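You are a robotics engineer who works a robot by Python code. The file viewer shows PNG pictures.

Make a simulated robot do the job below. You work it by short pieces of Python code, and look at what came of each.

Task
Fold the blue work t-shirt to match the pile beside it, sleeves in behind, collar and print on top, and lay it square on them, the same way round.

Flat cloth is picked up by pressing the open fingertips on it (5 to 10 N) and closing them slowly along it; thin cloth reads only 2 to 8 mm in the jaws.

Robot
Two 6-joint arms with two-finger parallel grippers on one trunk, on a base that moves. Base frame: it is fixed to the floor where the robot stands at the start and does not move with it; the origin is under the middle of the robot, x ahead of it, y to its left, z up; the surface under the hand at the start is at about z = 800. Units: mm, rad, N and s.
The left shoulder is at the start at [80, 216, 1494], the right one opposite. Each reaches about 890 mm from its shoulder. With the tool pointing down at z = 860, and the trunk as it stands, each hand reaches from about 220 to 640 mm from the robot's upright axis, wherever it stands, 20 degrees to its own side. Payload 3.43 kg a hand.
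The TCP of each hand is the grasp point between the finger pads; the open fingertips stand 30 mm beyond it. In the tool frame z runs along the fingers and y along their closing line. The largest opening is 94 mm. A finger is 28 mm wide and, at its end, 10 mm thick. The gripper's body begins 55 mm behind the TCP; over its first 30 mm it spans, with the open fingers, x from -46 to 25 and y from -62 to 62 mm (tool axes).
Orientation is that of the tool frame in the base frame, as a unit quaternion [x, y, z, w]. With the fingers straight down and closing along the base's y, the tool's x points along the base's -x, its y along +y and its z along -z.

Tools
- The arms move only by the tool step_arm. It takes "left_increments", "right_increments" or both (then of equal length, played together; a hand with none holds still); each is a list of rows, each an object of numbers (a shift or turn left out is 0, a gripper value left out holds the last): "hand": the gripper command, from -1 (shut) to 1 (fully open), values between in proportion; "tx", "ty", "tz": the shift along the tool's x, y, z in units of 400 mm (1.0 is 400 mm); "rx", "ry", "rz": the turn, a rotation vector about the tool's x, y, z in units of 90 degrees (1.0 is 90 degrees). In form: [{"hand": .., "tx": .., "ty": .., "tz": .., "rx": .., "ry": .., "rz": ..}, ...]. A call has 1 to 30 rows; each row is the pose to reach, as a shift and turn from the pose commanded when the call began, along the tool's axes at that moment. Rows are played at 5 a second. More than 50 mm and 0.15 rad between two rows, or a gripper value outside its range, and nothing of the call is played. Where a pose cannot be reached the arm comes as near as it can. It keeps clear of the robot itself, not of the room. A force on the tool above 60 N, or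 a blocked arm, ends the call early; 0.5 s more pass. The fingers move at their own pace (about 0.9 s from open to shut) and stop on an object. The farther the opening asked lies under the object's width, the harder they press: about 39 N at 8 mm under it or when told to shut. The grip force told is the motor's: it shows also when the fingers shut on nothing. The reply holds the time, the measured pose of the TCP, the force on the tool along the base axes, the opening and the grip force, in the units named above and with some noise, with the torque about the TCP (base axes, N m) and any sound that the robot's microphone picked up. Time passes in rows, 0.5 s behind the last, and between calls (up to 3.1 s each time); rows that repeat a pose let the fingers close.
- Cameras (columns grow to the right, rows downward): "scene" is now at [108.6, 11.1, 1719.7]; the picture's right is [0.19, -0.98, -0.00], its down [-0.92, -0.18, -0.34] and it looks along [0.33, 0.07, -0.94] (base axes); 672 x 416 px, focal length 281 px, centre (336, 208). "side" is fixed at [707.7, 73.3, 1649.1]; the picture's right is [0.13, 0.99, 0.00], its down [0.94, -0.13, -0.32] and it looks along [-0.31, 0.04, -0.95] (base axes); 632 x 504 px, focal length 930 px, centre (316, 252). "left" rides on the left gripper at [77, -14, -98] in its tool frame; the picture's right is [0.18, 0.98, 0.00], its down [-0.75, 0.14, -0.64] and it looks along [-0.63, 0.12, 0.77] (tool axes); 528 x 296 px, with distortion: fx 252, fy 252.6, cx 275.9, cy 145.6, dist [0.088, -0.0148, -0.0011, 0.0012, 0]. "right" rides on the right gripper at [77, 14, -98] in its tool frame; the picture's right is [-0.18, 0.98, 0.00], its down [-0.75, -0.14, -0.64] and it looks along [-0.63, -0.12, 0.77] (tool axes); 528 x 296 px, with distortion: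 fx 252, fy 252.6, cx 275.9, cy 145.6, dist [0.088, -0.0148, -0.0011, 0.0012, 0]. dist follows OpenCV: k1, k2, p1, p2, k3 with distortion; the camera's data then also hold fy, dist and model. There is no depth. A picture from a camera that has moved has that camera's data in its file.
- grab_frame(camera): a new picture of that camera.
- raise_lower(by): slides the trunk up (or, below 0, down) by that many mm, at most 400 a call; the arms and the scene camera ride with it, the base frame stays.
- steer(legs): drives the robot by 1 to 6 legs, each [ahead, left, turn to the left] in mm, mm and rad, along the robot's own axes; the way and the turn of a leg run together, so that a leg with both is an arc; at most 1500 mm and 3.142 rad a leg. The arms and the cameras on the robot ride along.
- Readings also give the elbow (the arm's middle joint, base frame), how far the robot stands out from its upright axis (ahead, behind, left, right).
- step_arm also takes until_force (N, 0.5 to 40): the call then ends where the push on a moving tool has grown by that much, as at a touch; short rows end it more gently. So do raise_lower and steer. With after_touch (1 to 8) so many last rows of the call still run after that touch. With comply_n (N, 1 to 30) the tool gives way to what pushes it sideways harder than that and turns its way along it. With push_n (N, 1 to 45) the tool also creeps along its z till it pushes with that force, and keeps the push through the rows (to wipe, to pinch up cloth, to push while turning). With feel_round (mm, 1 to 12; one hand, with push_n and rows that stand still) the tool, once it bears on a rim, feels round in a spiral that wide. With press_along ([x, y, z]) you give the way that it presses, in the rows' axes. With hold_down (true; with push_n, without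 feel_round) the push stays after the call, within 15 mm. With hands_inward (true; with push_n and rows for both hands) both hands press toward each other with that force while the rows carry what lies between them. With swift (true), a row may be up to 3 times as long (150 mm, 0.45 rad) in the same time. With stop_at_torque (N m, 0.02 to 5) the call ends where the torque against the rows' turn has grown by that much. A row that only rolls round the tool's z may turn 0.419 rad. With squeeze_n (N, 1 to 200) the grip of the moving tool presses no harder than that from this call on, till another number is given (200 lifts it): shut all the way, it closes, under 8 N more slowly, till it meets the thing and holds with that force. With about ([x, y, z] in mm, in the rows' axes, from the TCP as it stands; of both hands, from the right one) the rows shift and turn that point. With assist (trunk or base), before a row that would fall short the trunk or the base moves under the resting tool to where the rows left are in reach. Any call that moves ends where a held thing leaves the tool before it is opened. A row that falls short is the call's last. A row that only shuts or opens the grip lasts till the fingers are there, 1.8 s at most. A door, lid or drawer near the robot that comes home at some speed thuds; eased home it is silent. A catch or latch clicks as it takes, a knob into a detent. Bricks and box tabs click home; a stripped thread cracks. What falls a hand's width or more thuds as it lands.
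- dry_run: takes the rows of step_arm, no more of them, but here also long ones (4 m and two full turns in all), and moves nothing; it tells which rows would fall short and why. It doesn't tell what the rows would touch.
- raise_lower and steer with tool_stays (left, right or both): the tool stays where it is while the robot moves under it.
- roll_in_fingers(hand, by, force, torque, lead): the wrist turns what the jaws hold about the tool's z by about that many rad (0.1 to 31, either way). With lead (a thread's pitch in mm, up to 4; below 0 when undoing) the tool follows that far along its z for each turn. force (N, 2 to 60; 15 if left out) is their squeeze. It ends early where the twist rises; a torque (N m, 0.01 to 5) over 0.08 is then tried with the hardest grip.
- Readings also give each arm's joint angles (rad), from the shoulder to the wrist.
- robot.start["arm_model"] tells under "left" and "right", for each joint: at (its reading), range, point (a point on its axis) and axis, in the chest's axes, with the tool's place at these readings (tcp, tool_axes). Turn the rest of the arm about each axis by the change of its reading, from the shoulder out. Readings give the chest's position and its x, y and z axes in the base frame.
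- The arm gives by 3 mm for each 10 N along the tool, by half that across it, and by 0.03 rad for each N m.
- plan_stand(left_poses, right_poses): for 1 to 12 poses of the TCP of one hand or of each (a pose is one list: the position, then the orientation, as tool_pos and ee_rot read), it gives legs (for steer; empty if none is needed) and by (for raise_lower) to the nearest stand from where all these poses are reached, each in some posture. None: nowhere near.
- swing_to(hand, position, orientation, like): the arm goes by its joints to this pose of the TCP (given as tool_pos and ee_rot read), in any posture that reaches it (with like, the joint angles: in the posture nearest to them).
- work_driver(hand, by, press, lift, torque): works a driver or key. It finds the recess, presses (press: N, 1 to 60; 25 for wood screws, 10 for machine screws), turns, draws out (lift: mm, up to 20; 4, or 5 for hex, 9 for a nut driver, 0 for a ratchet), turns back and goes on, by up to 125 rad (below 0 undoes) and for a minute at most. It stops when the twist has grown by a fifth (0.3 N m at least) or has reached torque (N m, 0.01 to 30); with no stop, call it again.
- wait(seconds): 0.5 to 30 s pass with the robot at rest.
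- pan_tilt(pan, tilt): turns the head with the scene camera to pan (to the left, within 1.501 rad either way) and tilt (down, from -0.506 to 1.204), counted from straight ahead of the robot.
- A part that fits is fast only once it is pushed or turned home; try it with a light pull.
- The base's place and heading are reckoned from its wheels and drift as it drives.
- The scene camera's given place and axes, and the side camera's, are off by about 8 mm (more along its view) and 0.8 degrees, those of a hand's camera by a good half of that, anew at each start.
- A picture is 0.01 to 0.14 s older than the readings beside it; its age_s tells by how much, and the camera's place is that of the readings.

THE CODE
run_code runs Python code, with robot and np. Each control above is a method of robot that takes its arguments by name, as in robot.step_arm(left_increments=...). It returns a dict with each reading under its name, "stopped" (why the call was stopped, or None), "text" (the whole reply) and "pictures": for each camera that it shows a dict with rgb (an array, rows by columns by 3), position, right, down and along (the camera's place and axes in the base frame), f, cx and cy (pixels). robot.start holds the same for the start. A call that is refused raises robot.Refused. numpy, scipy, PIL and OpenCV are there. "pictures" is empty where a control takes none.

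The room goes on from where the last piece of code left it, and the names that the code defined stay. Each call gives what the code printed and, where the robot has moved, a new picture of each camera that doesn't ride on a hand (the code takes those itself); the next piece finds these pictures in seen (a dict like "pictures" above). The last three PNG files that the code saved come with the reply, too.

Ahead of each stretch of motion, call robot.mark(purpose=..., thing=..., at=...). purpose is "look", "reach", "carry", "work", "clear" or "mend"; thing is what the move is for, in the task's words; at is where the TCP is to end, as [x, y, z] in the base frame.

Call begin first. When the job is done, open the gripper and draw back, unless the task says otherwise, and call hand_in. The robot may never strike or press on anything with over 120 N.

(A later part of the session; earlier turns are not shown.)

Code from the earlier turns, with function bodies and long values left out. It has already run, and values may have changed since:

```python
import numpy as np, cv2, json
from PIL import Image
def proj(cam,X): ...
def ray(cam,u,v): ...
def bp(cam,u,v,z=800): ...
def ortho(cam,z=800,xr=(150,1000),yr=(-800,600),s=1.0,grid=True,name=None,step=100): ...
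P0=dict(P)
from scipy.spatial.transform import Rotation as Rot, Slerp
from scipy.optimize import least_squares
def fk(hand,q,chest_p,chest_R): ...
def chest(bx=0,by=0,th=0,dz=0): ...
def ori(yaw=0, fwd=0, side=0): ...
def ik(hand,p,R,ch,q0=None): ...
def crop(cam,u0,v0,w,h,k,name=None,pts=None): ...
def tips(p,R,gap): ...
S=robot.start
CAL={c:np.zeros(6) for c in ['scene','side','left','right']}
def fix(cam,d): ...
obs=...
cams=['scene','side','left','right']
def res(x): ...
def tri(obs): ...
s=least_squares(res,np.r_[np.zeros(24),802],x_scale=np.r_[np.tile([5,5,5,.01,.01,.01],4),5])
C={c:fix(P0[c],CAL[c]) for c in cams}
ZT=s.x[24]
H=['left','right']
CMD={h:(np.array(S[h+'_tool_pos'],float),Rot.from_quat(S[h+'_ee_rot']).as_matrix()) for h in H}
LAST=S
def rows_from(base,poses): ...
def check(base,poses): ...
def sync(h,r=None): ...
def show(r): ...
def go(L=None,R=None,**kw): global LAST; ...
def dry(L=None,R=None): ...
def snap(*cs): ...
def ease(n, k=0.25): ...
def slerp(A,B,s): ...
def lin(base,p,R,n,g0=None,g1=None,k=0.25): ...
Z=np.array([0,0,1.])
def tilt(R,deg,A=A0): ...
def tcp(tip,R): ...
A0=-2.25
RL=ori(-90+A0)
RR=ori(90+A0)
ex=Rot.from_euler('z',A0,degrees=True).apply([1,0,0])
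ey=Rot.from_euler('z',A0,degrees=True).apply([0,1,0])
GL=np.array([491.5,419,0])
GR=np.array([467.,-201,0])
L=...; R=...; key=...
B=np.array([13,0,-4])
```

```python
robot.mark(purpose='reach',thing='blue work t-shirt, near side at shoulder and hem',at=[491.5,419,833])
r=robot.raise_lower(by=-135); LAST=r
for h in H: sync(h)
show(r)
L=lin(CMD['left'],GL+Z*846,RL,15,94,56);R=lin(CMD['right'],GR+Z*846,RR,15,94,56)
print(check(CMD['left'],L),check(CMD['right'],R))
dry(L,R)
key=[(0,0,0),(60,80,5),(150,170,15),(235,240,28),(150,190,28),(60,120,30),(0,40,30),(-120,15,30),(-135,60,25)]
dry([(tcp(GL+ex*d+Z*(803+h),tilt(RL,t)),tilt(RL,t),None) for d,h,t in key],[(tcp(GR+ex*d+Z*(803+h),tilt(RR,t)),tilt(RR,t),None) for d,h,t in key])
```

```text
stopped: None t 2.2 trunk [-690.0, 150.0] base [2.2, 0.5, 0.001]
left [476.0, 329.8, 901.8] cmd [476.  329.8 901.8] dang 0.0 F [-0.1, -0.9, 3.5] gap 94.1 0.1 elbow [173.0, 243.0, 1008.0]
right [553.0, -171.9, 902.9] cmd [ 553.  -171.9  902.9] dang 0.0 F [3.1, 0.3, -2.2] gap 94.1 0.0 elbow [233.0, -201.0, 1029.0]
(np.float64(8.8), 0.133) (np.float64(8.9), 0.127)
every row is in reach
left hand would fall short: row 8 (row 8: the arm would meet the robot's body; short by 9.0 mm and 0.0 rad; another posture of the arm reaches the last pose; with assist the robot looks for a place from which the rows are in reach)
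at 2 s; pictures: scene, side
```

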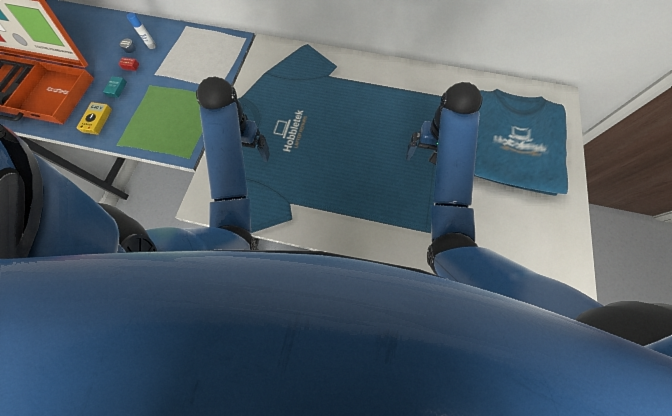

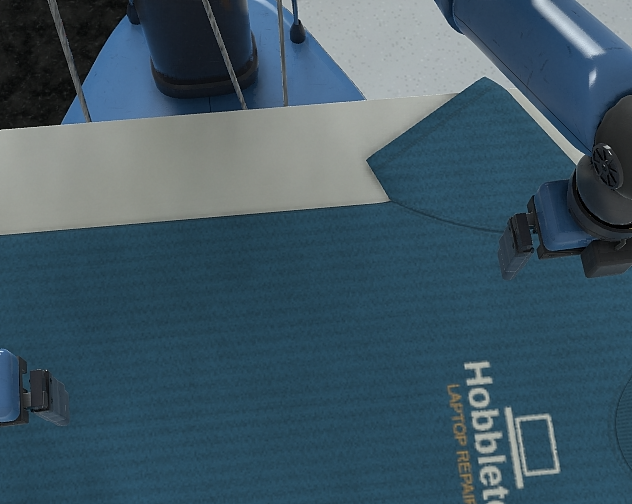

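```python
P1=snap('scene')
r=go(L,R)
Q=snap('left','right')
def hand_view(Q,name='c1.png',z=802):
    ims=[]
    for h in H:
        if h not in Q: continue
        p=np.array(LAST[h+'_tool_pos']);Rm=Rot.from_quat(LAST[h+'_ee_rot']).as_matrix()
        a=cv2.resize(np.ascontiguousarray(Q[h]['rgb']),(1056,592),interpolation=cv2.INTER_CUBIC)
        b=ortho(Q[h],z=z,xr=(p[0]-98.6,p[0]+98.6),yr=(p[1]-100,p[1]+100),s=3,step=20)
        b=cv2.resize(b,(600,592));cv2.drawMarker(b,(300,296),(255,0,0))
        ims.append(np.hstack([a,b]))
    Image.fromarray(np.vstack(ims)).save(name)
hand_view(Q)
ortho(P1['scene'],z=830,xr=(480,950),yr=(-660,-260),s=2,step=50,name='c2.png');
```

```text
stopped: None t 6.8 trunk [-690.0, 150.0] base [2.2, 0.5, 0.001]
left [490.7, 418.7, 845.3] cmd [491.5 419.  846. ] dang 0.002 F [1.8, -1.6, 3.1] gap 55.0 0.0 elbow [195.0, 274.0, 1018.0]
right [465.6, -200.6, 844.5] cmd [ 467. -201.  846.] dang 0.002 F [0.7, -0.6, 0.4] gap 55.0 0.0 elbow [138.0, -213.0, 999.0]
left joints allow a turn about the tool's z of: [0.873, -5.061]
right joints allow a turn about the tool's z of: [4.363, -1.396]
at 7 s; pictures: scene, side, c1.png, c2.png
```

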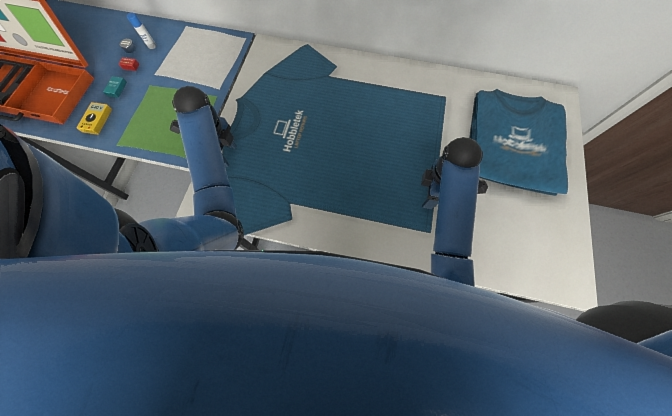

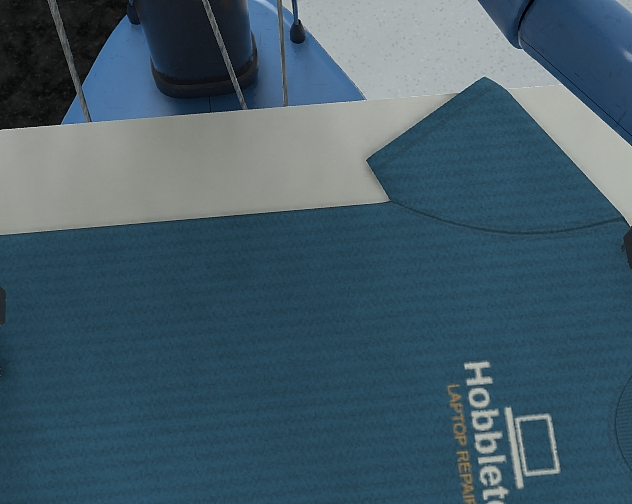

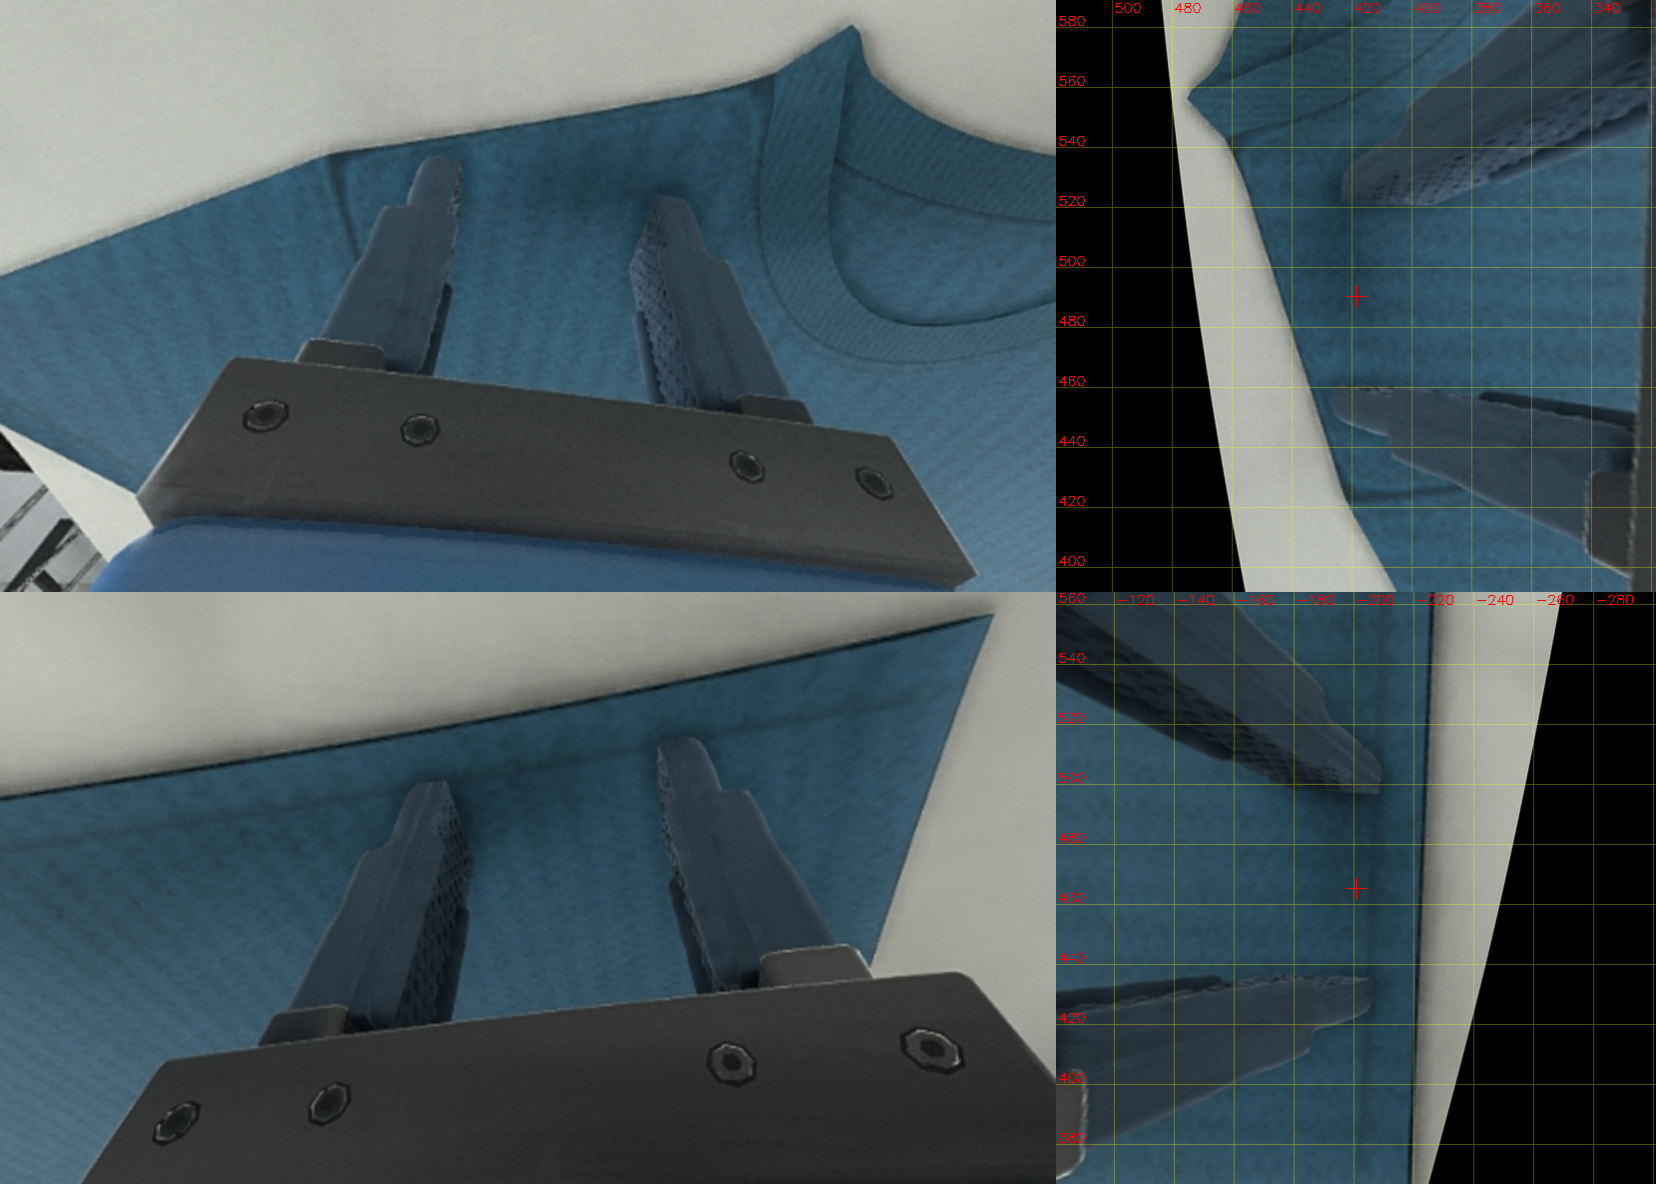

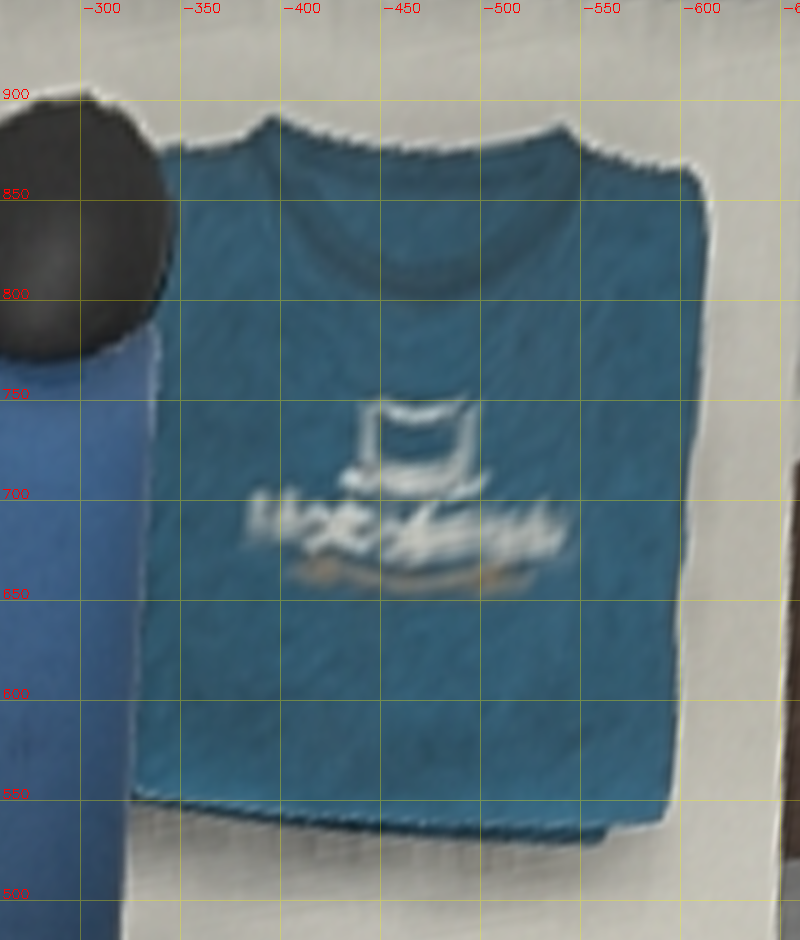

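```python
def pinch(hands,g0,n_wait=7,n_close=9,f=7):
    gs=[g0]*n_wait+list(np.linspace(g0,0,n_close+1)[1:])+[0,0]
    T={h:[(CMD[h][0],CMD[h][1],g) for g in gs] for h in hands}
    r=go(T.get('left'),T.get('right'),push_n=f)
    return r
robot.mark(purpose='reach',thing='blue work t-shirt, pinch near fold line',at=[491.5,419,832])
r=pinch(H,56)
Q=snap('left','right');hand_view(Q)
```

```text
stopped: None t 21.3 trunk [-690.0, 150.0] base [2.2, 0.5, 0.001]
left [490.0, 419.3, 832.8] cmd [491.5 419.  846. ] dang 0.002 F [1.2, -2.3, 6.9] gap 2.2 38.7 elbow [194.0, 274.0, 1018.0]
right [465.9, -200.6, 832.6] cmd [ 467. -201.  846.] dang 0.008 F [2.0, 1.4, 6.9] gap 6.6 6.1 elbow [136.0, -213.0, 999.0]
left joints allow a turn about the tool's z of: [0.873, -5.061]
right joints allow a turn about the tool's z of: [4.363, -1.396]
at 21 s; pictures: scene, side, c1.png
```

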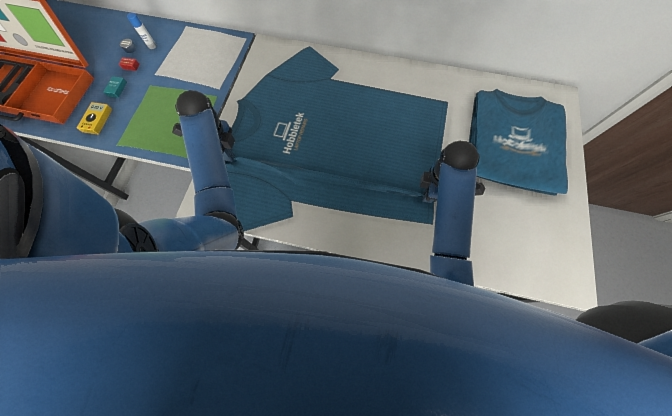

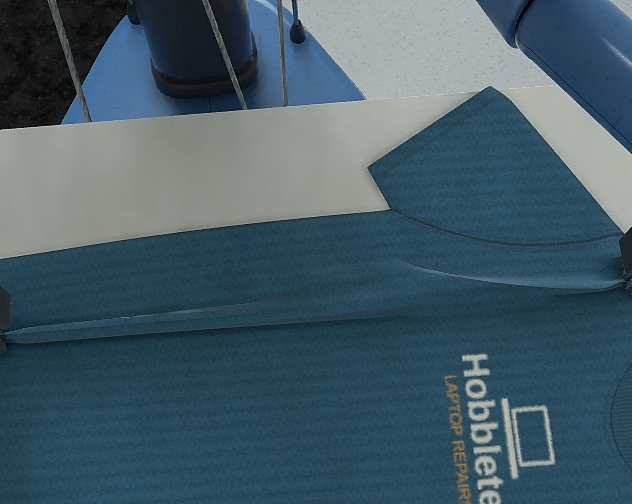

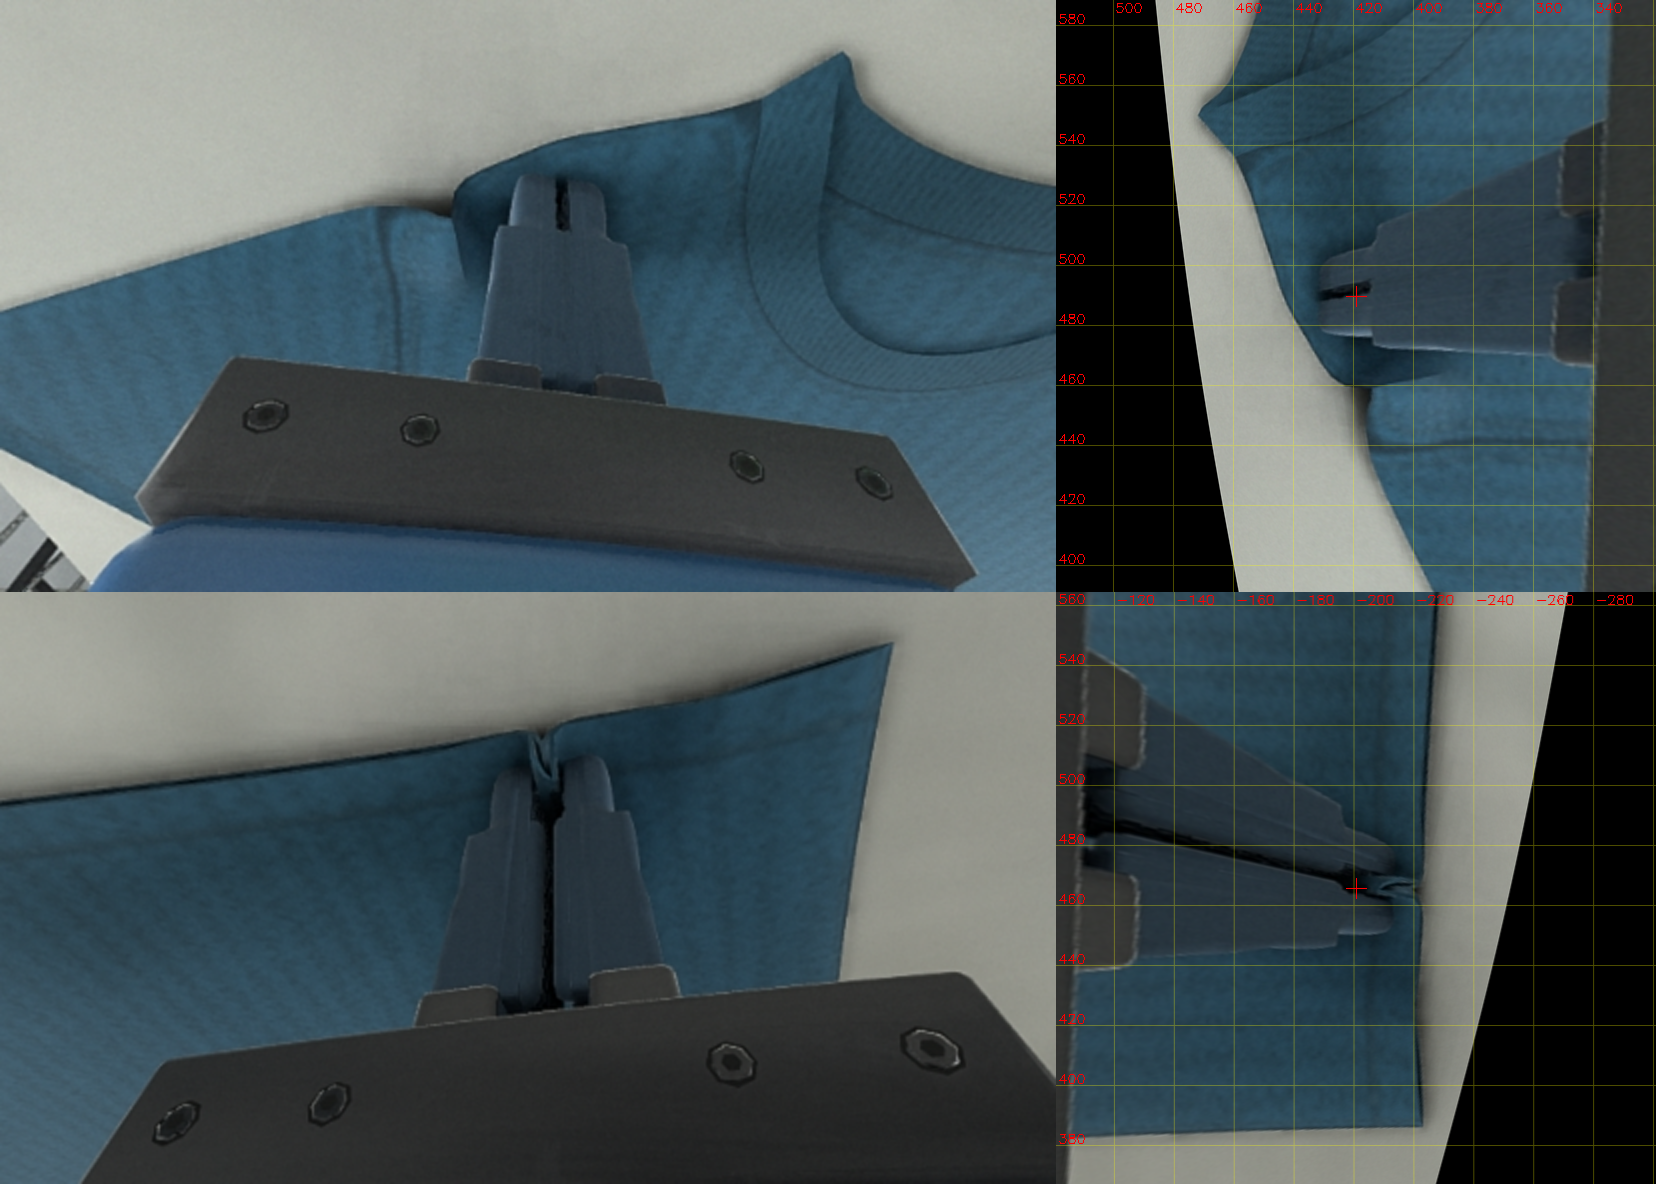

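```python
Q=snap('left','right','side','scene')
def bright(im,g=0.6): return (255*(im/255.)**g).astype(np.uint8)
a=bright(crop(Q['left'],200,40,160,120,6));b=bright(crop(Q['right'],200,40,160,120,6))
Image.fromarray(np.hstack([a,b])).save('c1.png')
a=bright(crop(Q['side'],512,220,120,100,7));b=bright(crop(Q['side'],0,270,120,100,7))
Image.fromarray(np.hstack([a,b])).save('c2.png')
print(r['text'])
```

```text
t: 21.3
left_tool_pos: [490.0, 419.3, 832.8]
left_ee_rot: [0.721, 0.693, 0.001, 0.0]
left_force: [1.2, -2.3, 6.9]
left_mean force: [1.0, -1.42, 6.07]
left_wrist_torque: [0.44, 0.09, -0.05]
left_finger_gap: 2.2
left_gripper_force: 38.7
left_joint angles: [0.473, 0.257, 0.0, 1.506, 0.005, -1.751, -2.084]
left_elbow: [194.0, 274.0, 1018.0]
right_tool_pos: [465.9, -200.6, 832.6]
right_ee_rot: [-0.693, 0.721, -0.004, 0.001]
right_force: [2.0, 1.4, 6.9]
right_mean force: [0.97, 1.26, 6.33]
right_wrist_torque: [0.01, 0.01, -0.16]
right_finger_gap: 6.6
right_gripper_force: 6.1
right_joint angles: [-0.042, 0.052, 0.0, 1.768, -0.003, -1.803, -1.492]
right_elbow: [136.0, -213.0, 999.0]
left joints allow a turn about the tool's z of: [0.873, -5.061]
right joints allow a turn about the tool's z of: [4.363, -1.396]
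trunk travel left (down, up): [-690.0, 150.0]
robot x, y, heading: [2.2, 0.5, 0.001]
stands out: [540.0, 330.0, 520.0, 300.0]
chest position: [15.6, 0.1, 1360.1]
chest axes: [[0.9999, 0.0, -0.0114], [0.0, 1.0, -0.0001], [0.0114, 0.0001, 0.9999]]
head pan, tilt: [0.19, 1.215]
at 21 s; pictures: c1.png, c2.png
```

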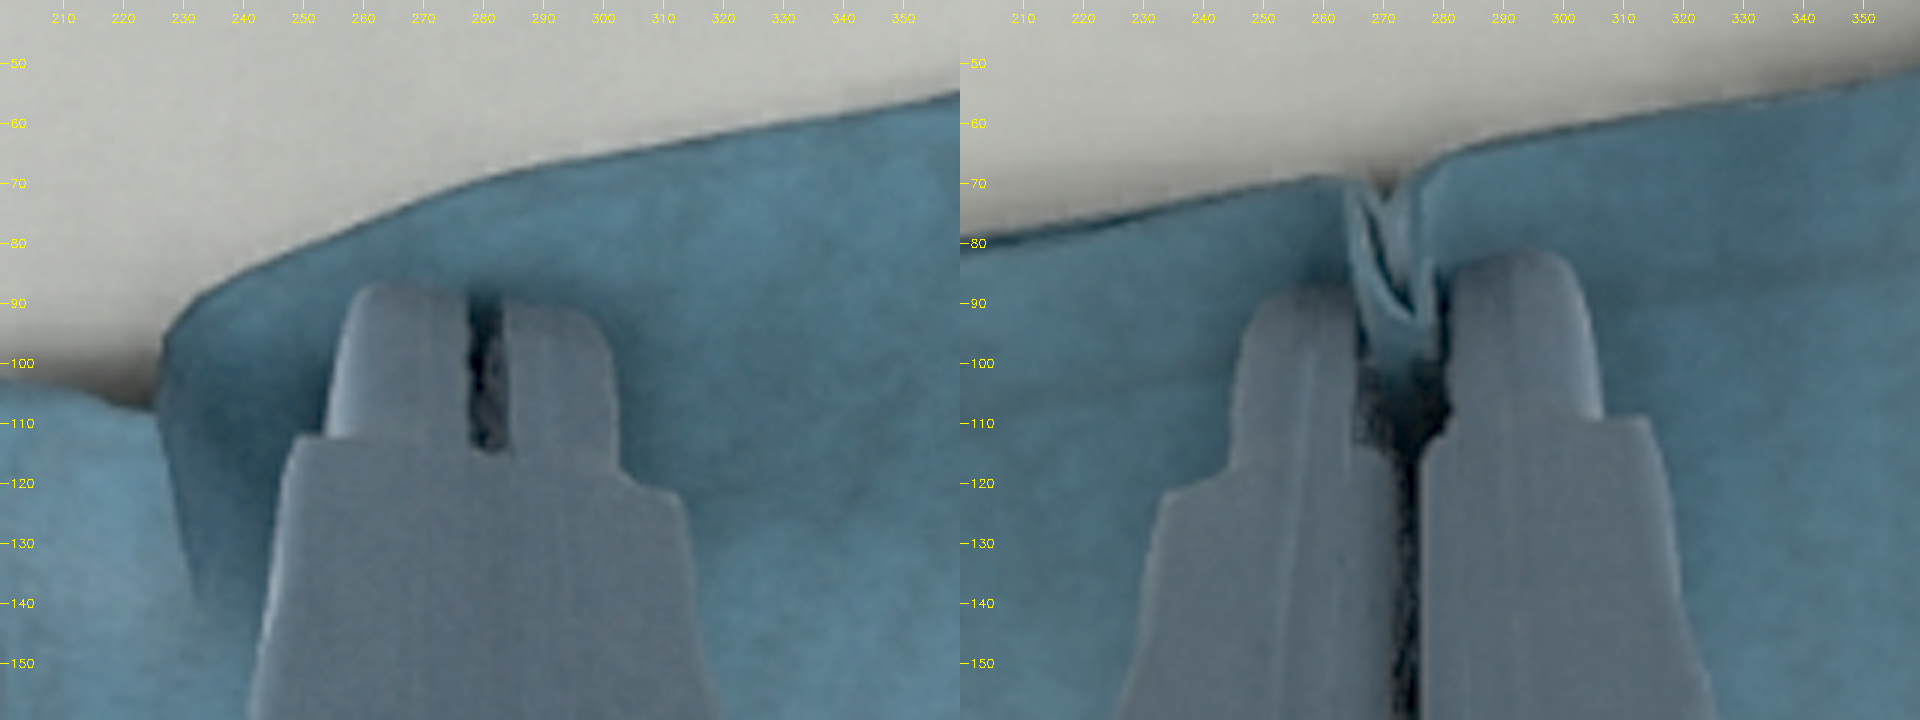

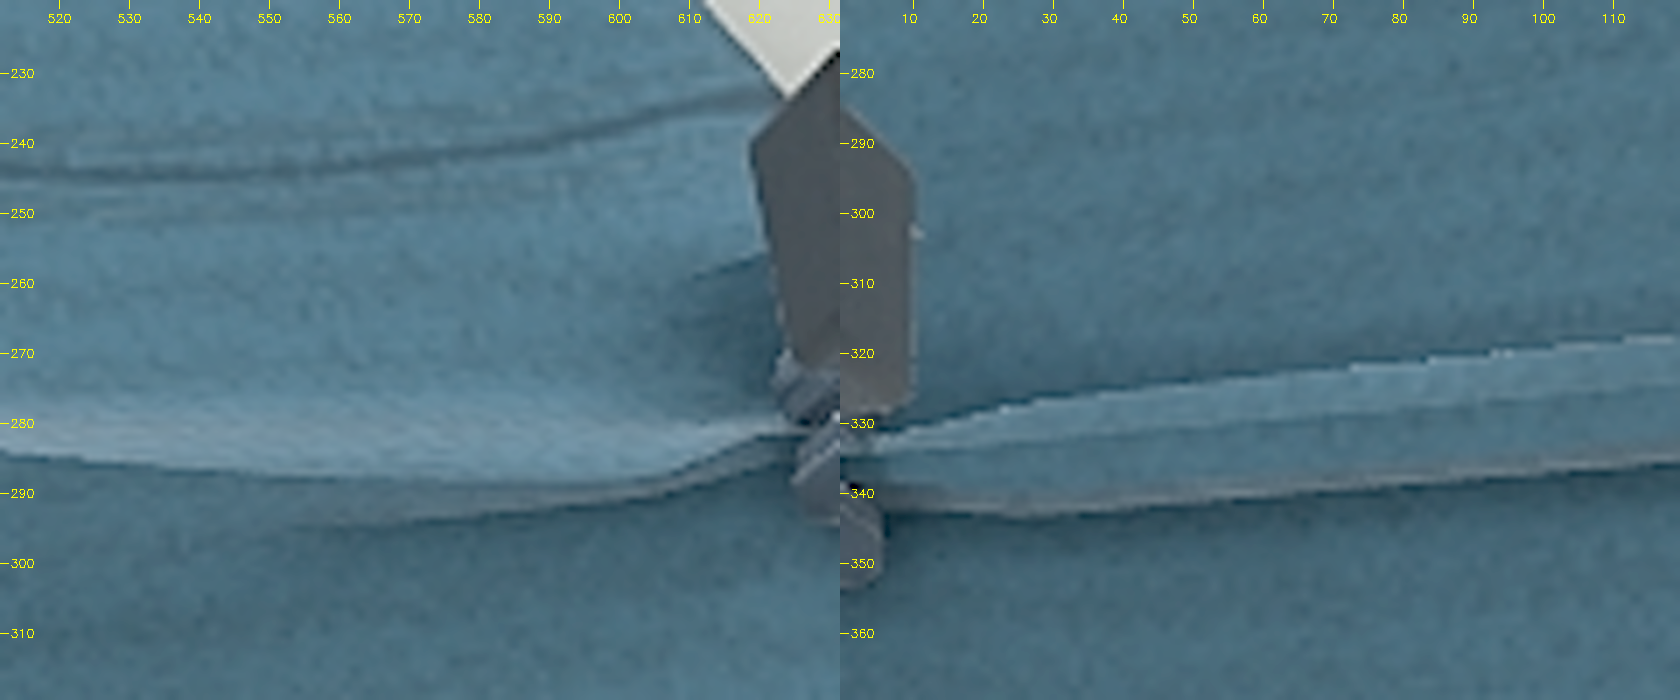

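```python
from scipy.interpolate import PchipInterpolator
def path(key,n,k=0.25,w=None):
    key=np.array(key,float); w=np.ones(key.shape[1]) if w is None else np.array(w,float)
    d=np.r_[0,np.cumsum(np.linalg.norm(np.diff(key,axis=0)*w,axis=1))]
    f=PchipInterpolator(d/d[-1],key,axis=0); return f(ease(n,k))
def fold_rows(G,Q0,pts,g=0):
    # pts: (d along ex, h, tilt, s along ey)
    return [(tcp(G+ex*d+ey*s+Z*(803+h),tilt(Q0,t)),tilt(Q0,t),g) for d,h,t,s in pts]
for h,G in zip(H,(GL,GR)): CMD[h]=(G+Z*831.5,CMD[h][1])
robot.mark(purpose='work',thing='blue work t-shirt, fold near side and sleeve under',at=[355,405,845])
pts=path([(0,0,0,0),(4,15,0,0),(30,55,2,0)],5)
L=fold_rows(GL,RL,pts+np.outer(np.linspace(0,1,5),[0,0,0,3]));R=fold_rows(GR,RR,pts+np.outer(np.linspace(0,1,5),[0,0,0,-3]))
r=go(L,R)
Q=snap('left','right')
def two(Q,name='c1.png'):
    Image.fromarray(np.vstack([cv2.resize(np.ascontiguousarray(Q[h]['rgb']),(1056,592),interpolation=cv2.INTER_CUBIC) for h in H])).save(name)
two(Q)
```

```text
stopped: None t 22.8 trunk [-690.0, 150.0] base [2.2, 0.5, 0.001]
left [519.1, 420.5, 887.5] cmd [520.55 420.86 887.98] dang 0.004 F [0.9, -1.7, 2.4] gap 2.1 38.9 elbow [219.0, 283.0, 1029.0]
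right [494.1, -204.3, 885.7] cmd [ 495.81 -205.13  887.98] dang 0.002 F [1.1, 1.2, 0.0] gap 3.5 39.3 elbow [167.0, -213.0, 1005.0]
left joints allow a turn about the tool's z of: [0.873, -5.061]
right joints allow a turn about the tool's z of: [4.363, -1.396]
at 23 s; pictures: scene, side, c1.png
```

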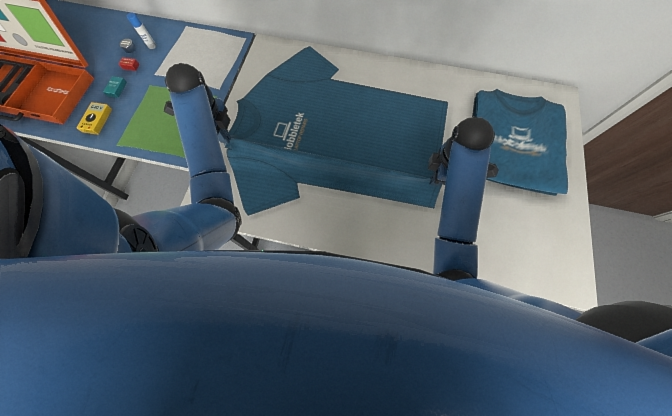

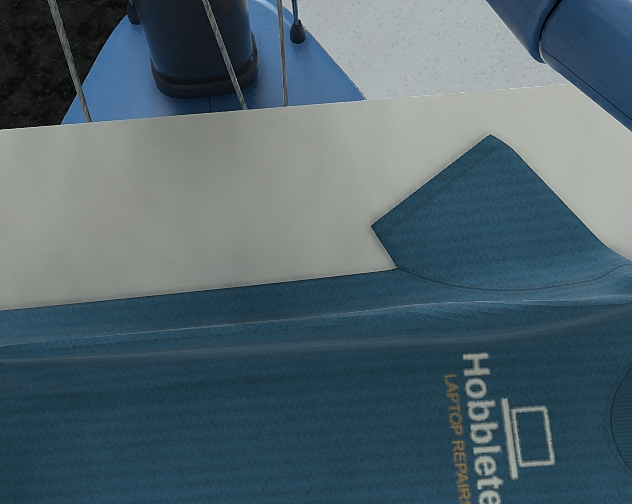

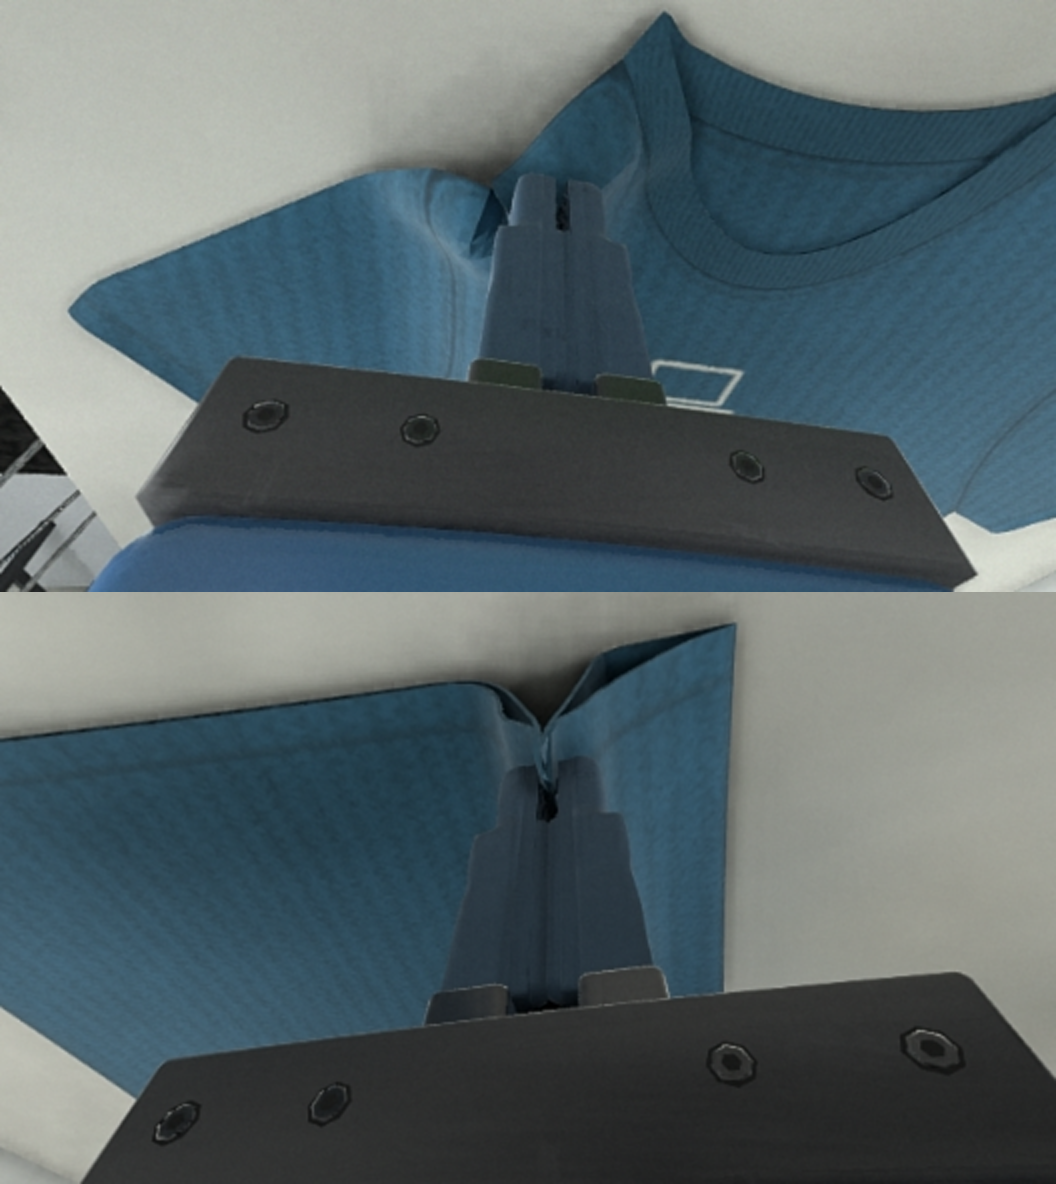

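```python
pts=path([(30,55,2,0),(130,155,14,0),(240,252,28,0)],14)
L=fold_rows(GL,RL,pts+[0,0,0,3]);R=fold_rows(GR,RR,pts+[0,0,0,-3])
print(check(CMD['left'],L))
r=go(L,R)
Q=snap('left','right');two(Q)
```

```text
(np.float64(24.7), 0.043)
stopped: None t 26.3 trunk [-690.0, 150.0] base [2.2, 0.5, 0.001]
left [715.7, 412.9, 1081.1] cmd [ 717.36  413.17 1081.49] dang 0.005 F [0.4, -3.1, 1.9] gap 2.1 39.2 elbow [339.0, 315.0, 1123.0]
right [690.8, -212.3, 1078.6] cmd [ 692.63 -212.83 1081.49] dang 0.005 F [-0.3, 0.5, -2.6] gap 3.4 39.0 elbow [317.0, -212.0, 1083.0]
left joints allow a turn about the tool's z of: [1.047, -4.887]
right joints allow a turn about the tool's z of: [4.538, -1.396]
at 26 s; pictures: scene, side, c1.png
```

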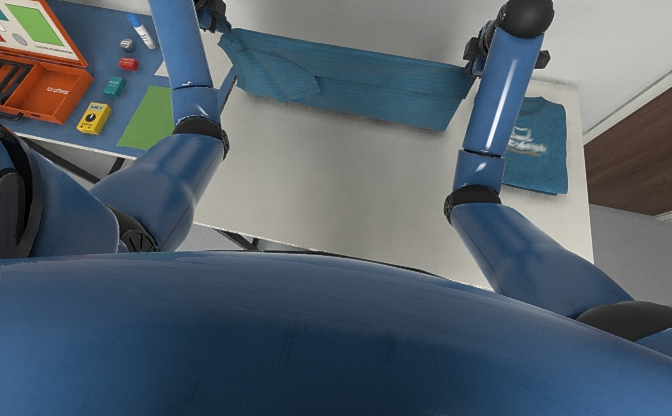

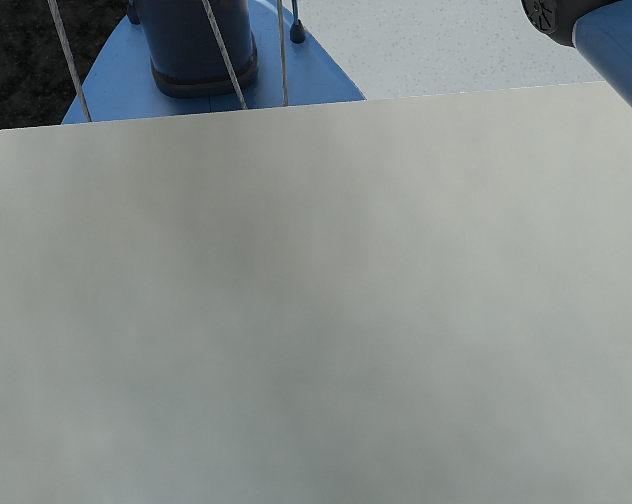

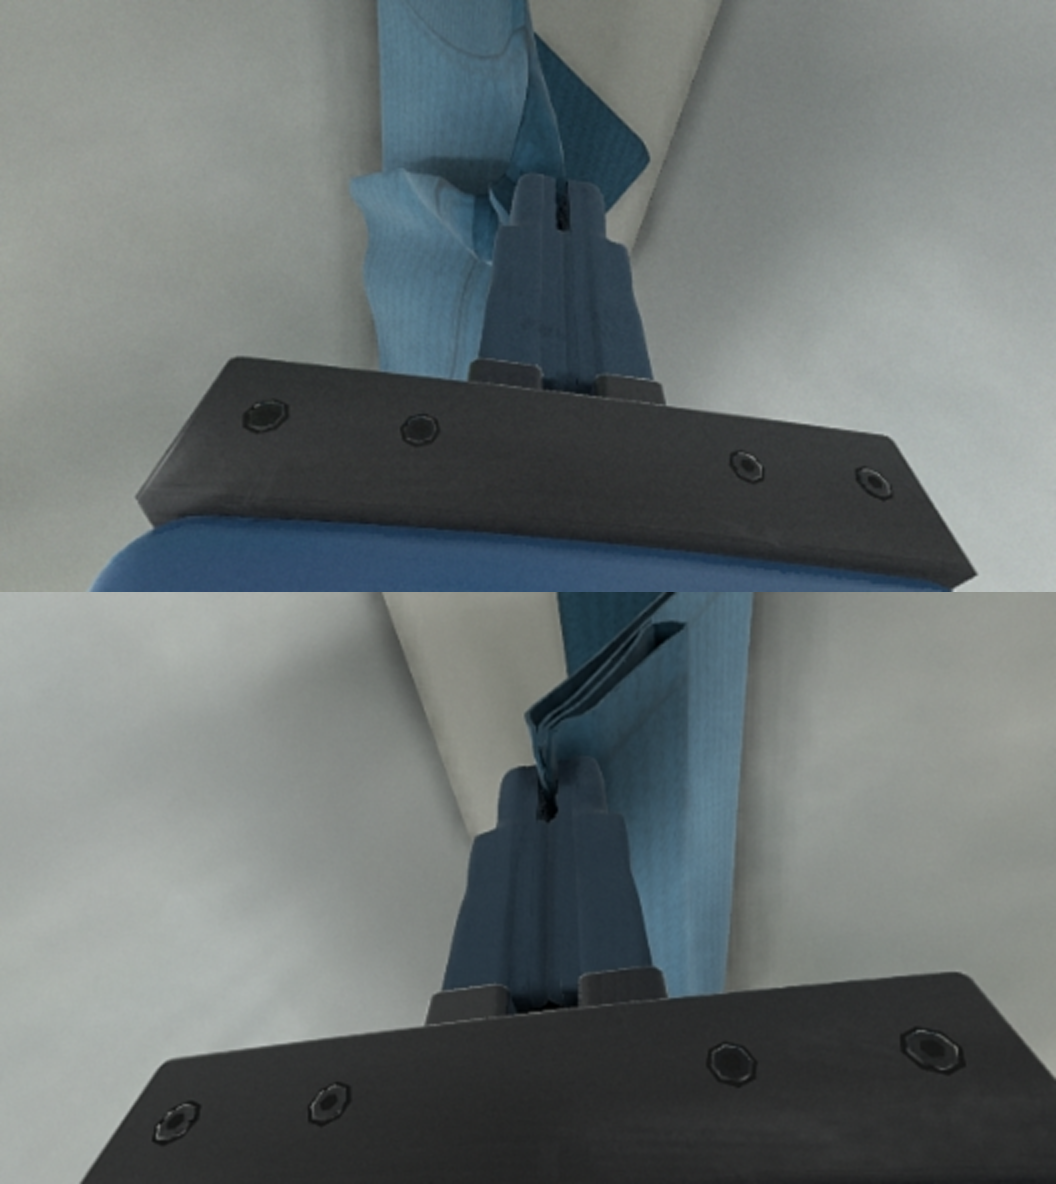

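```python
Q=snap('scene','left')
Image.fromarray(bright(crop(Q['scene'],190,0,310,150,6),0.7)).save('c1.png')
Image.fromarray(bright(crop(Q['left'],140,0,220,190,6),0.8)).save('c2.png')
print(tri([(Q['scene'],(246,97)),(Q['left'],(176,89))]))
```

```text
(array([672.07, 368.86, 911.32]), [array([ 5.38, -8.09]), array([-30.84, -16.3 ])])
at 27 s; pictures: c1.png, c2.png
```

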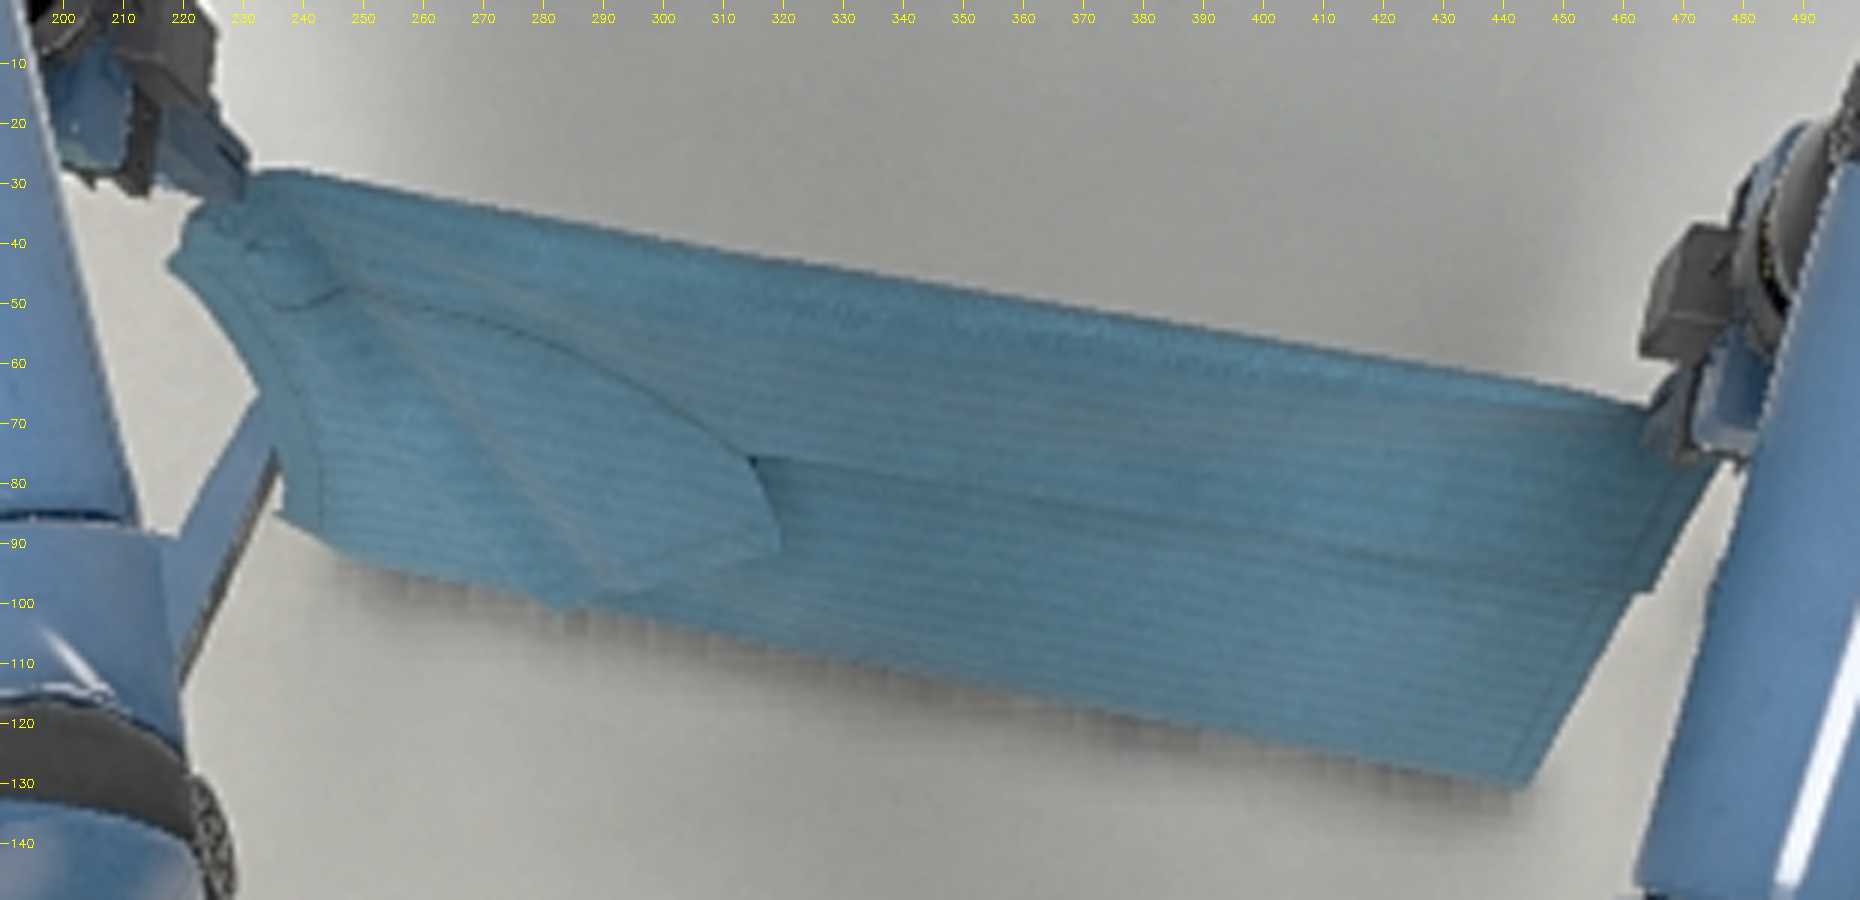

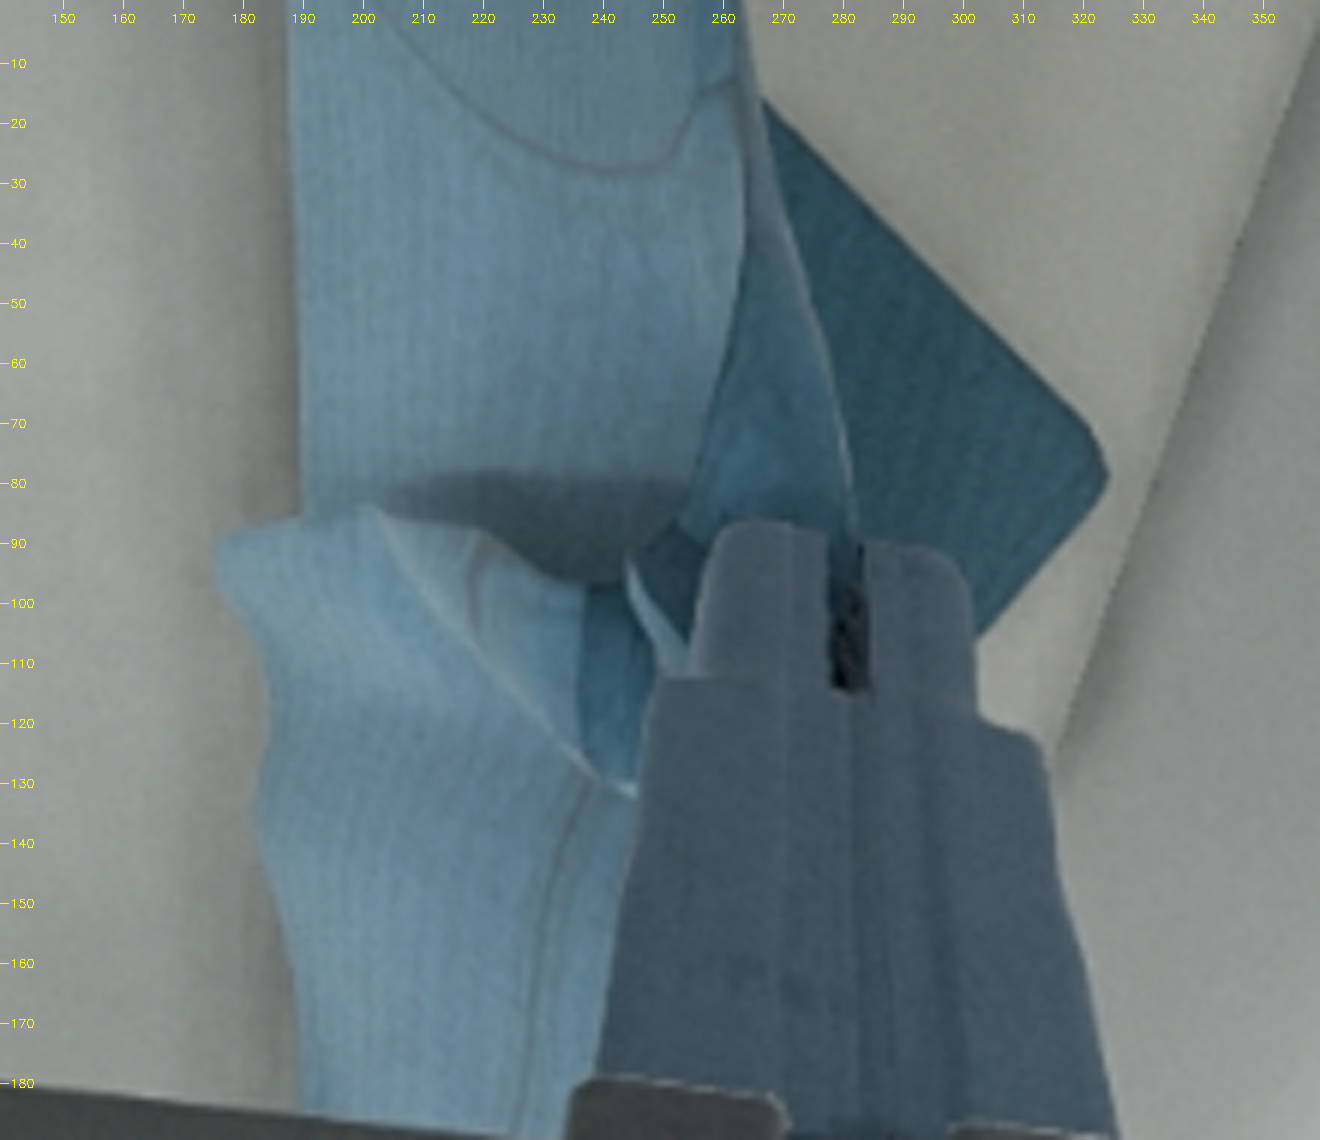

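```python
pts=path([(240,252,28,0),(170,218,28,0),(80,140,28,-2),(10,72,28,-5),(-50,32,28,-8),(-112,14,28,-12)],24,k=0.2)
L=fold_rows(GL,RL,pts+[0,0,0,3]);R=fold_rows(GR,RR,pts+[0,0,0,-3])
print(check(CMD['left'],L))
a={h+'_increments':rows_from(CMD[h],T) for h,T in zip(H,(L,R))}
d=robot.dry_run(**a)['text'];print(d)
if 'every row' in d:
    r=go(L,R)
    Q=snap('left','right','scene');two(Q)
    ortho(Q['scene'],z=803,xr=(220,1020),yr=(-400,550),s=1.4,step=50,name='c2.png')
```

```text
(np.float64(21.6), 0)
left hand would fall short: row 24 (row 24: the arm would meet the robot's body; short by 4.0 mm and 0.0 rad; the last pose is in reach with the trunk moved by -50.0 mm; with assist the robot looks for a place from which the rows are in reach)
at 27 s; pictures: scene, side
```

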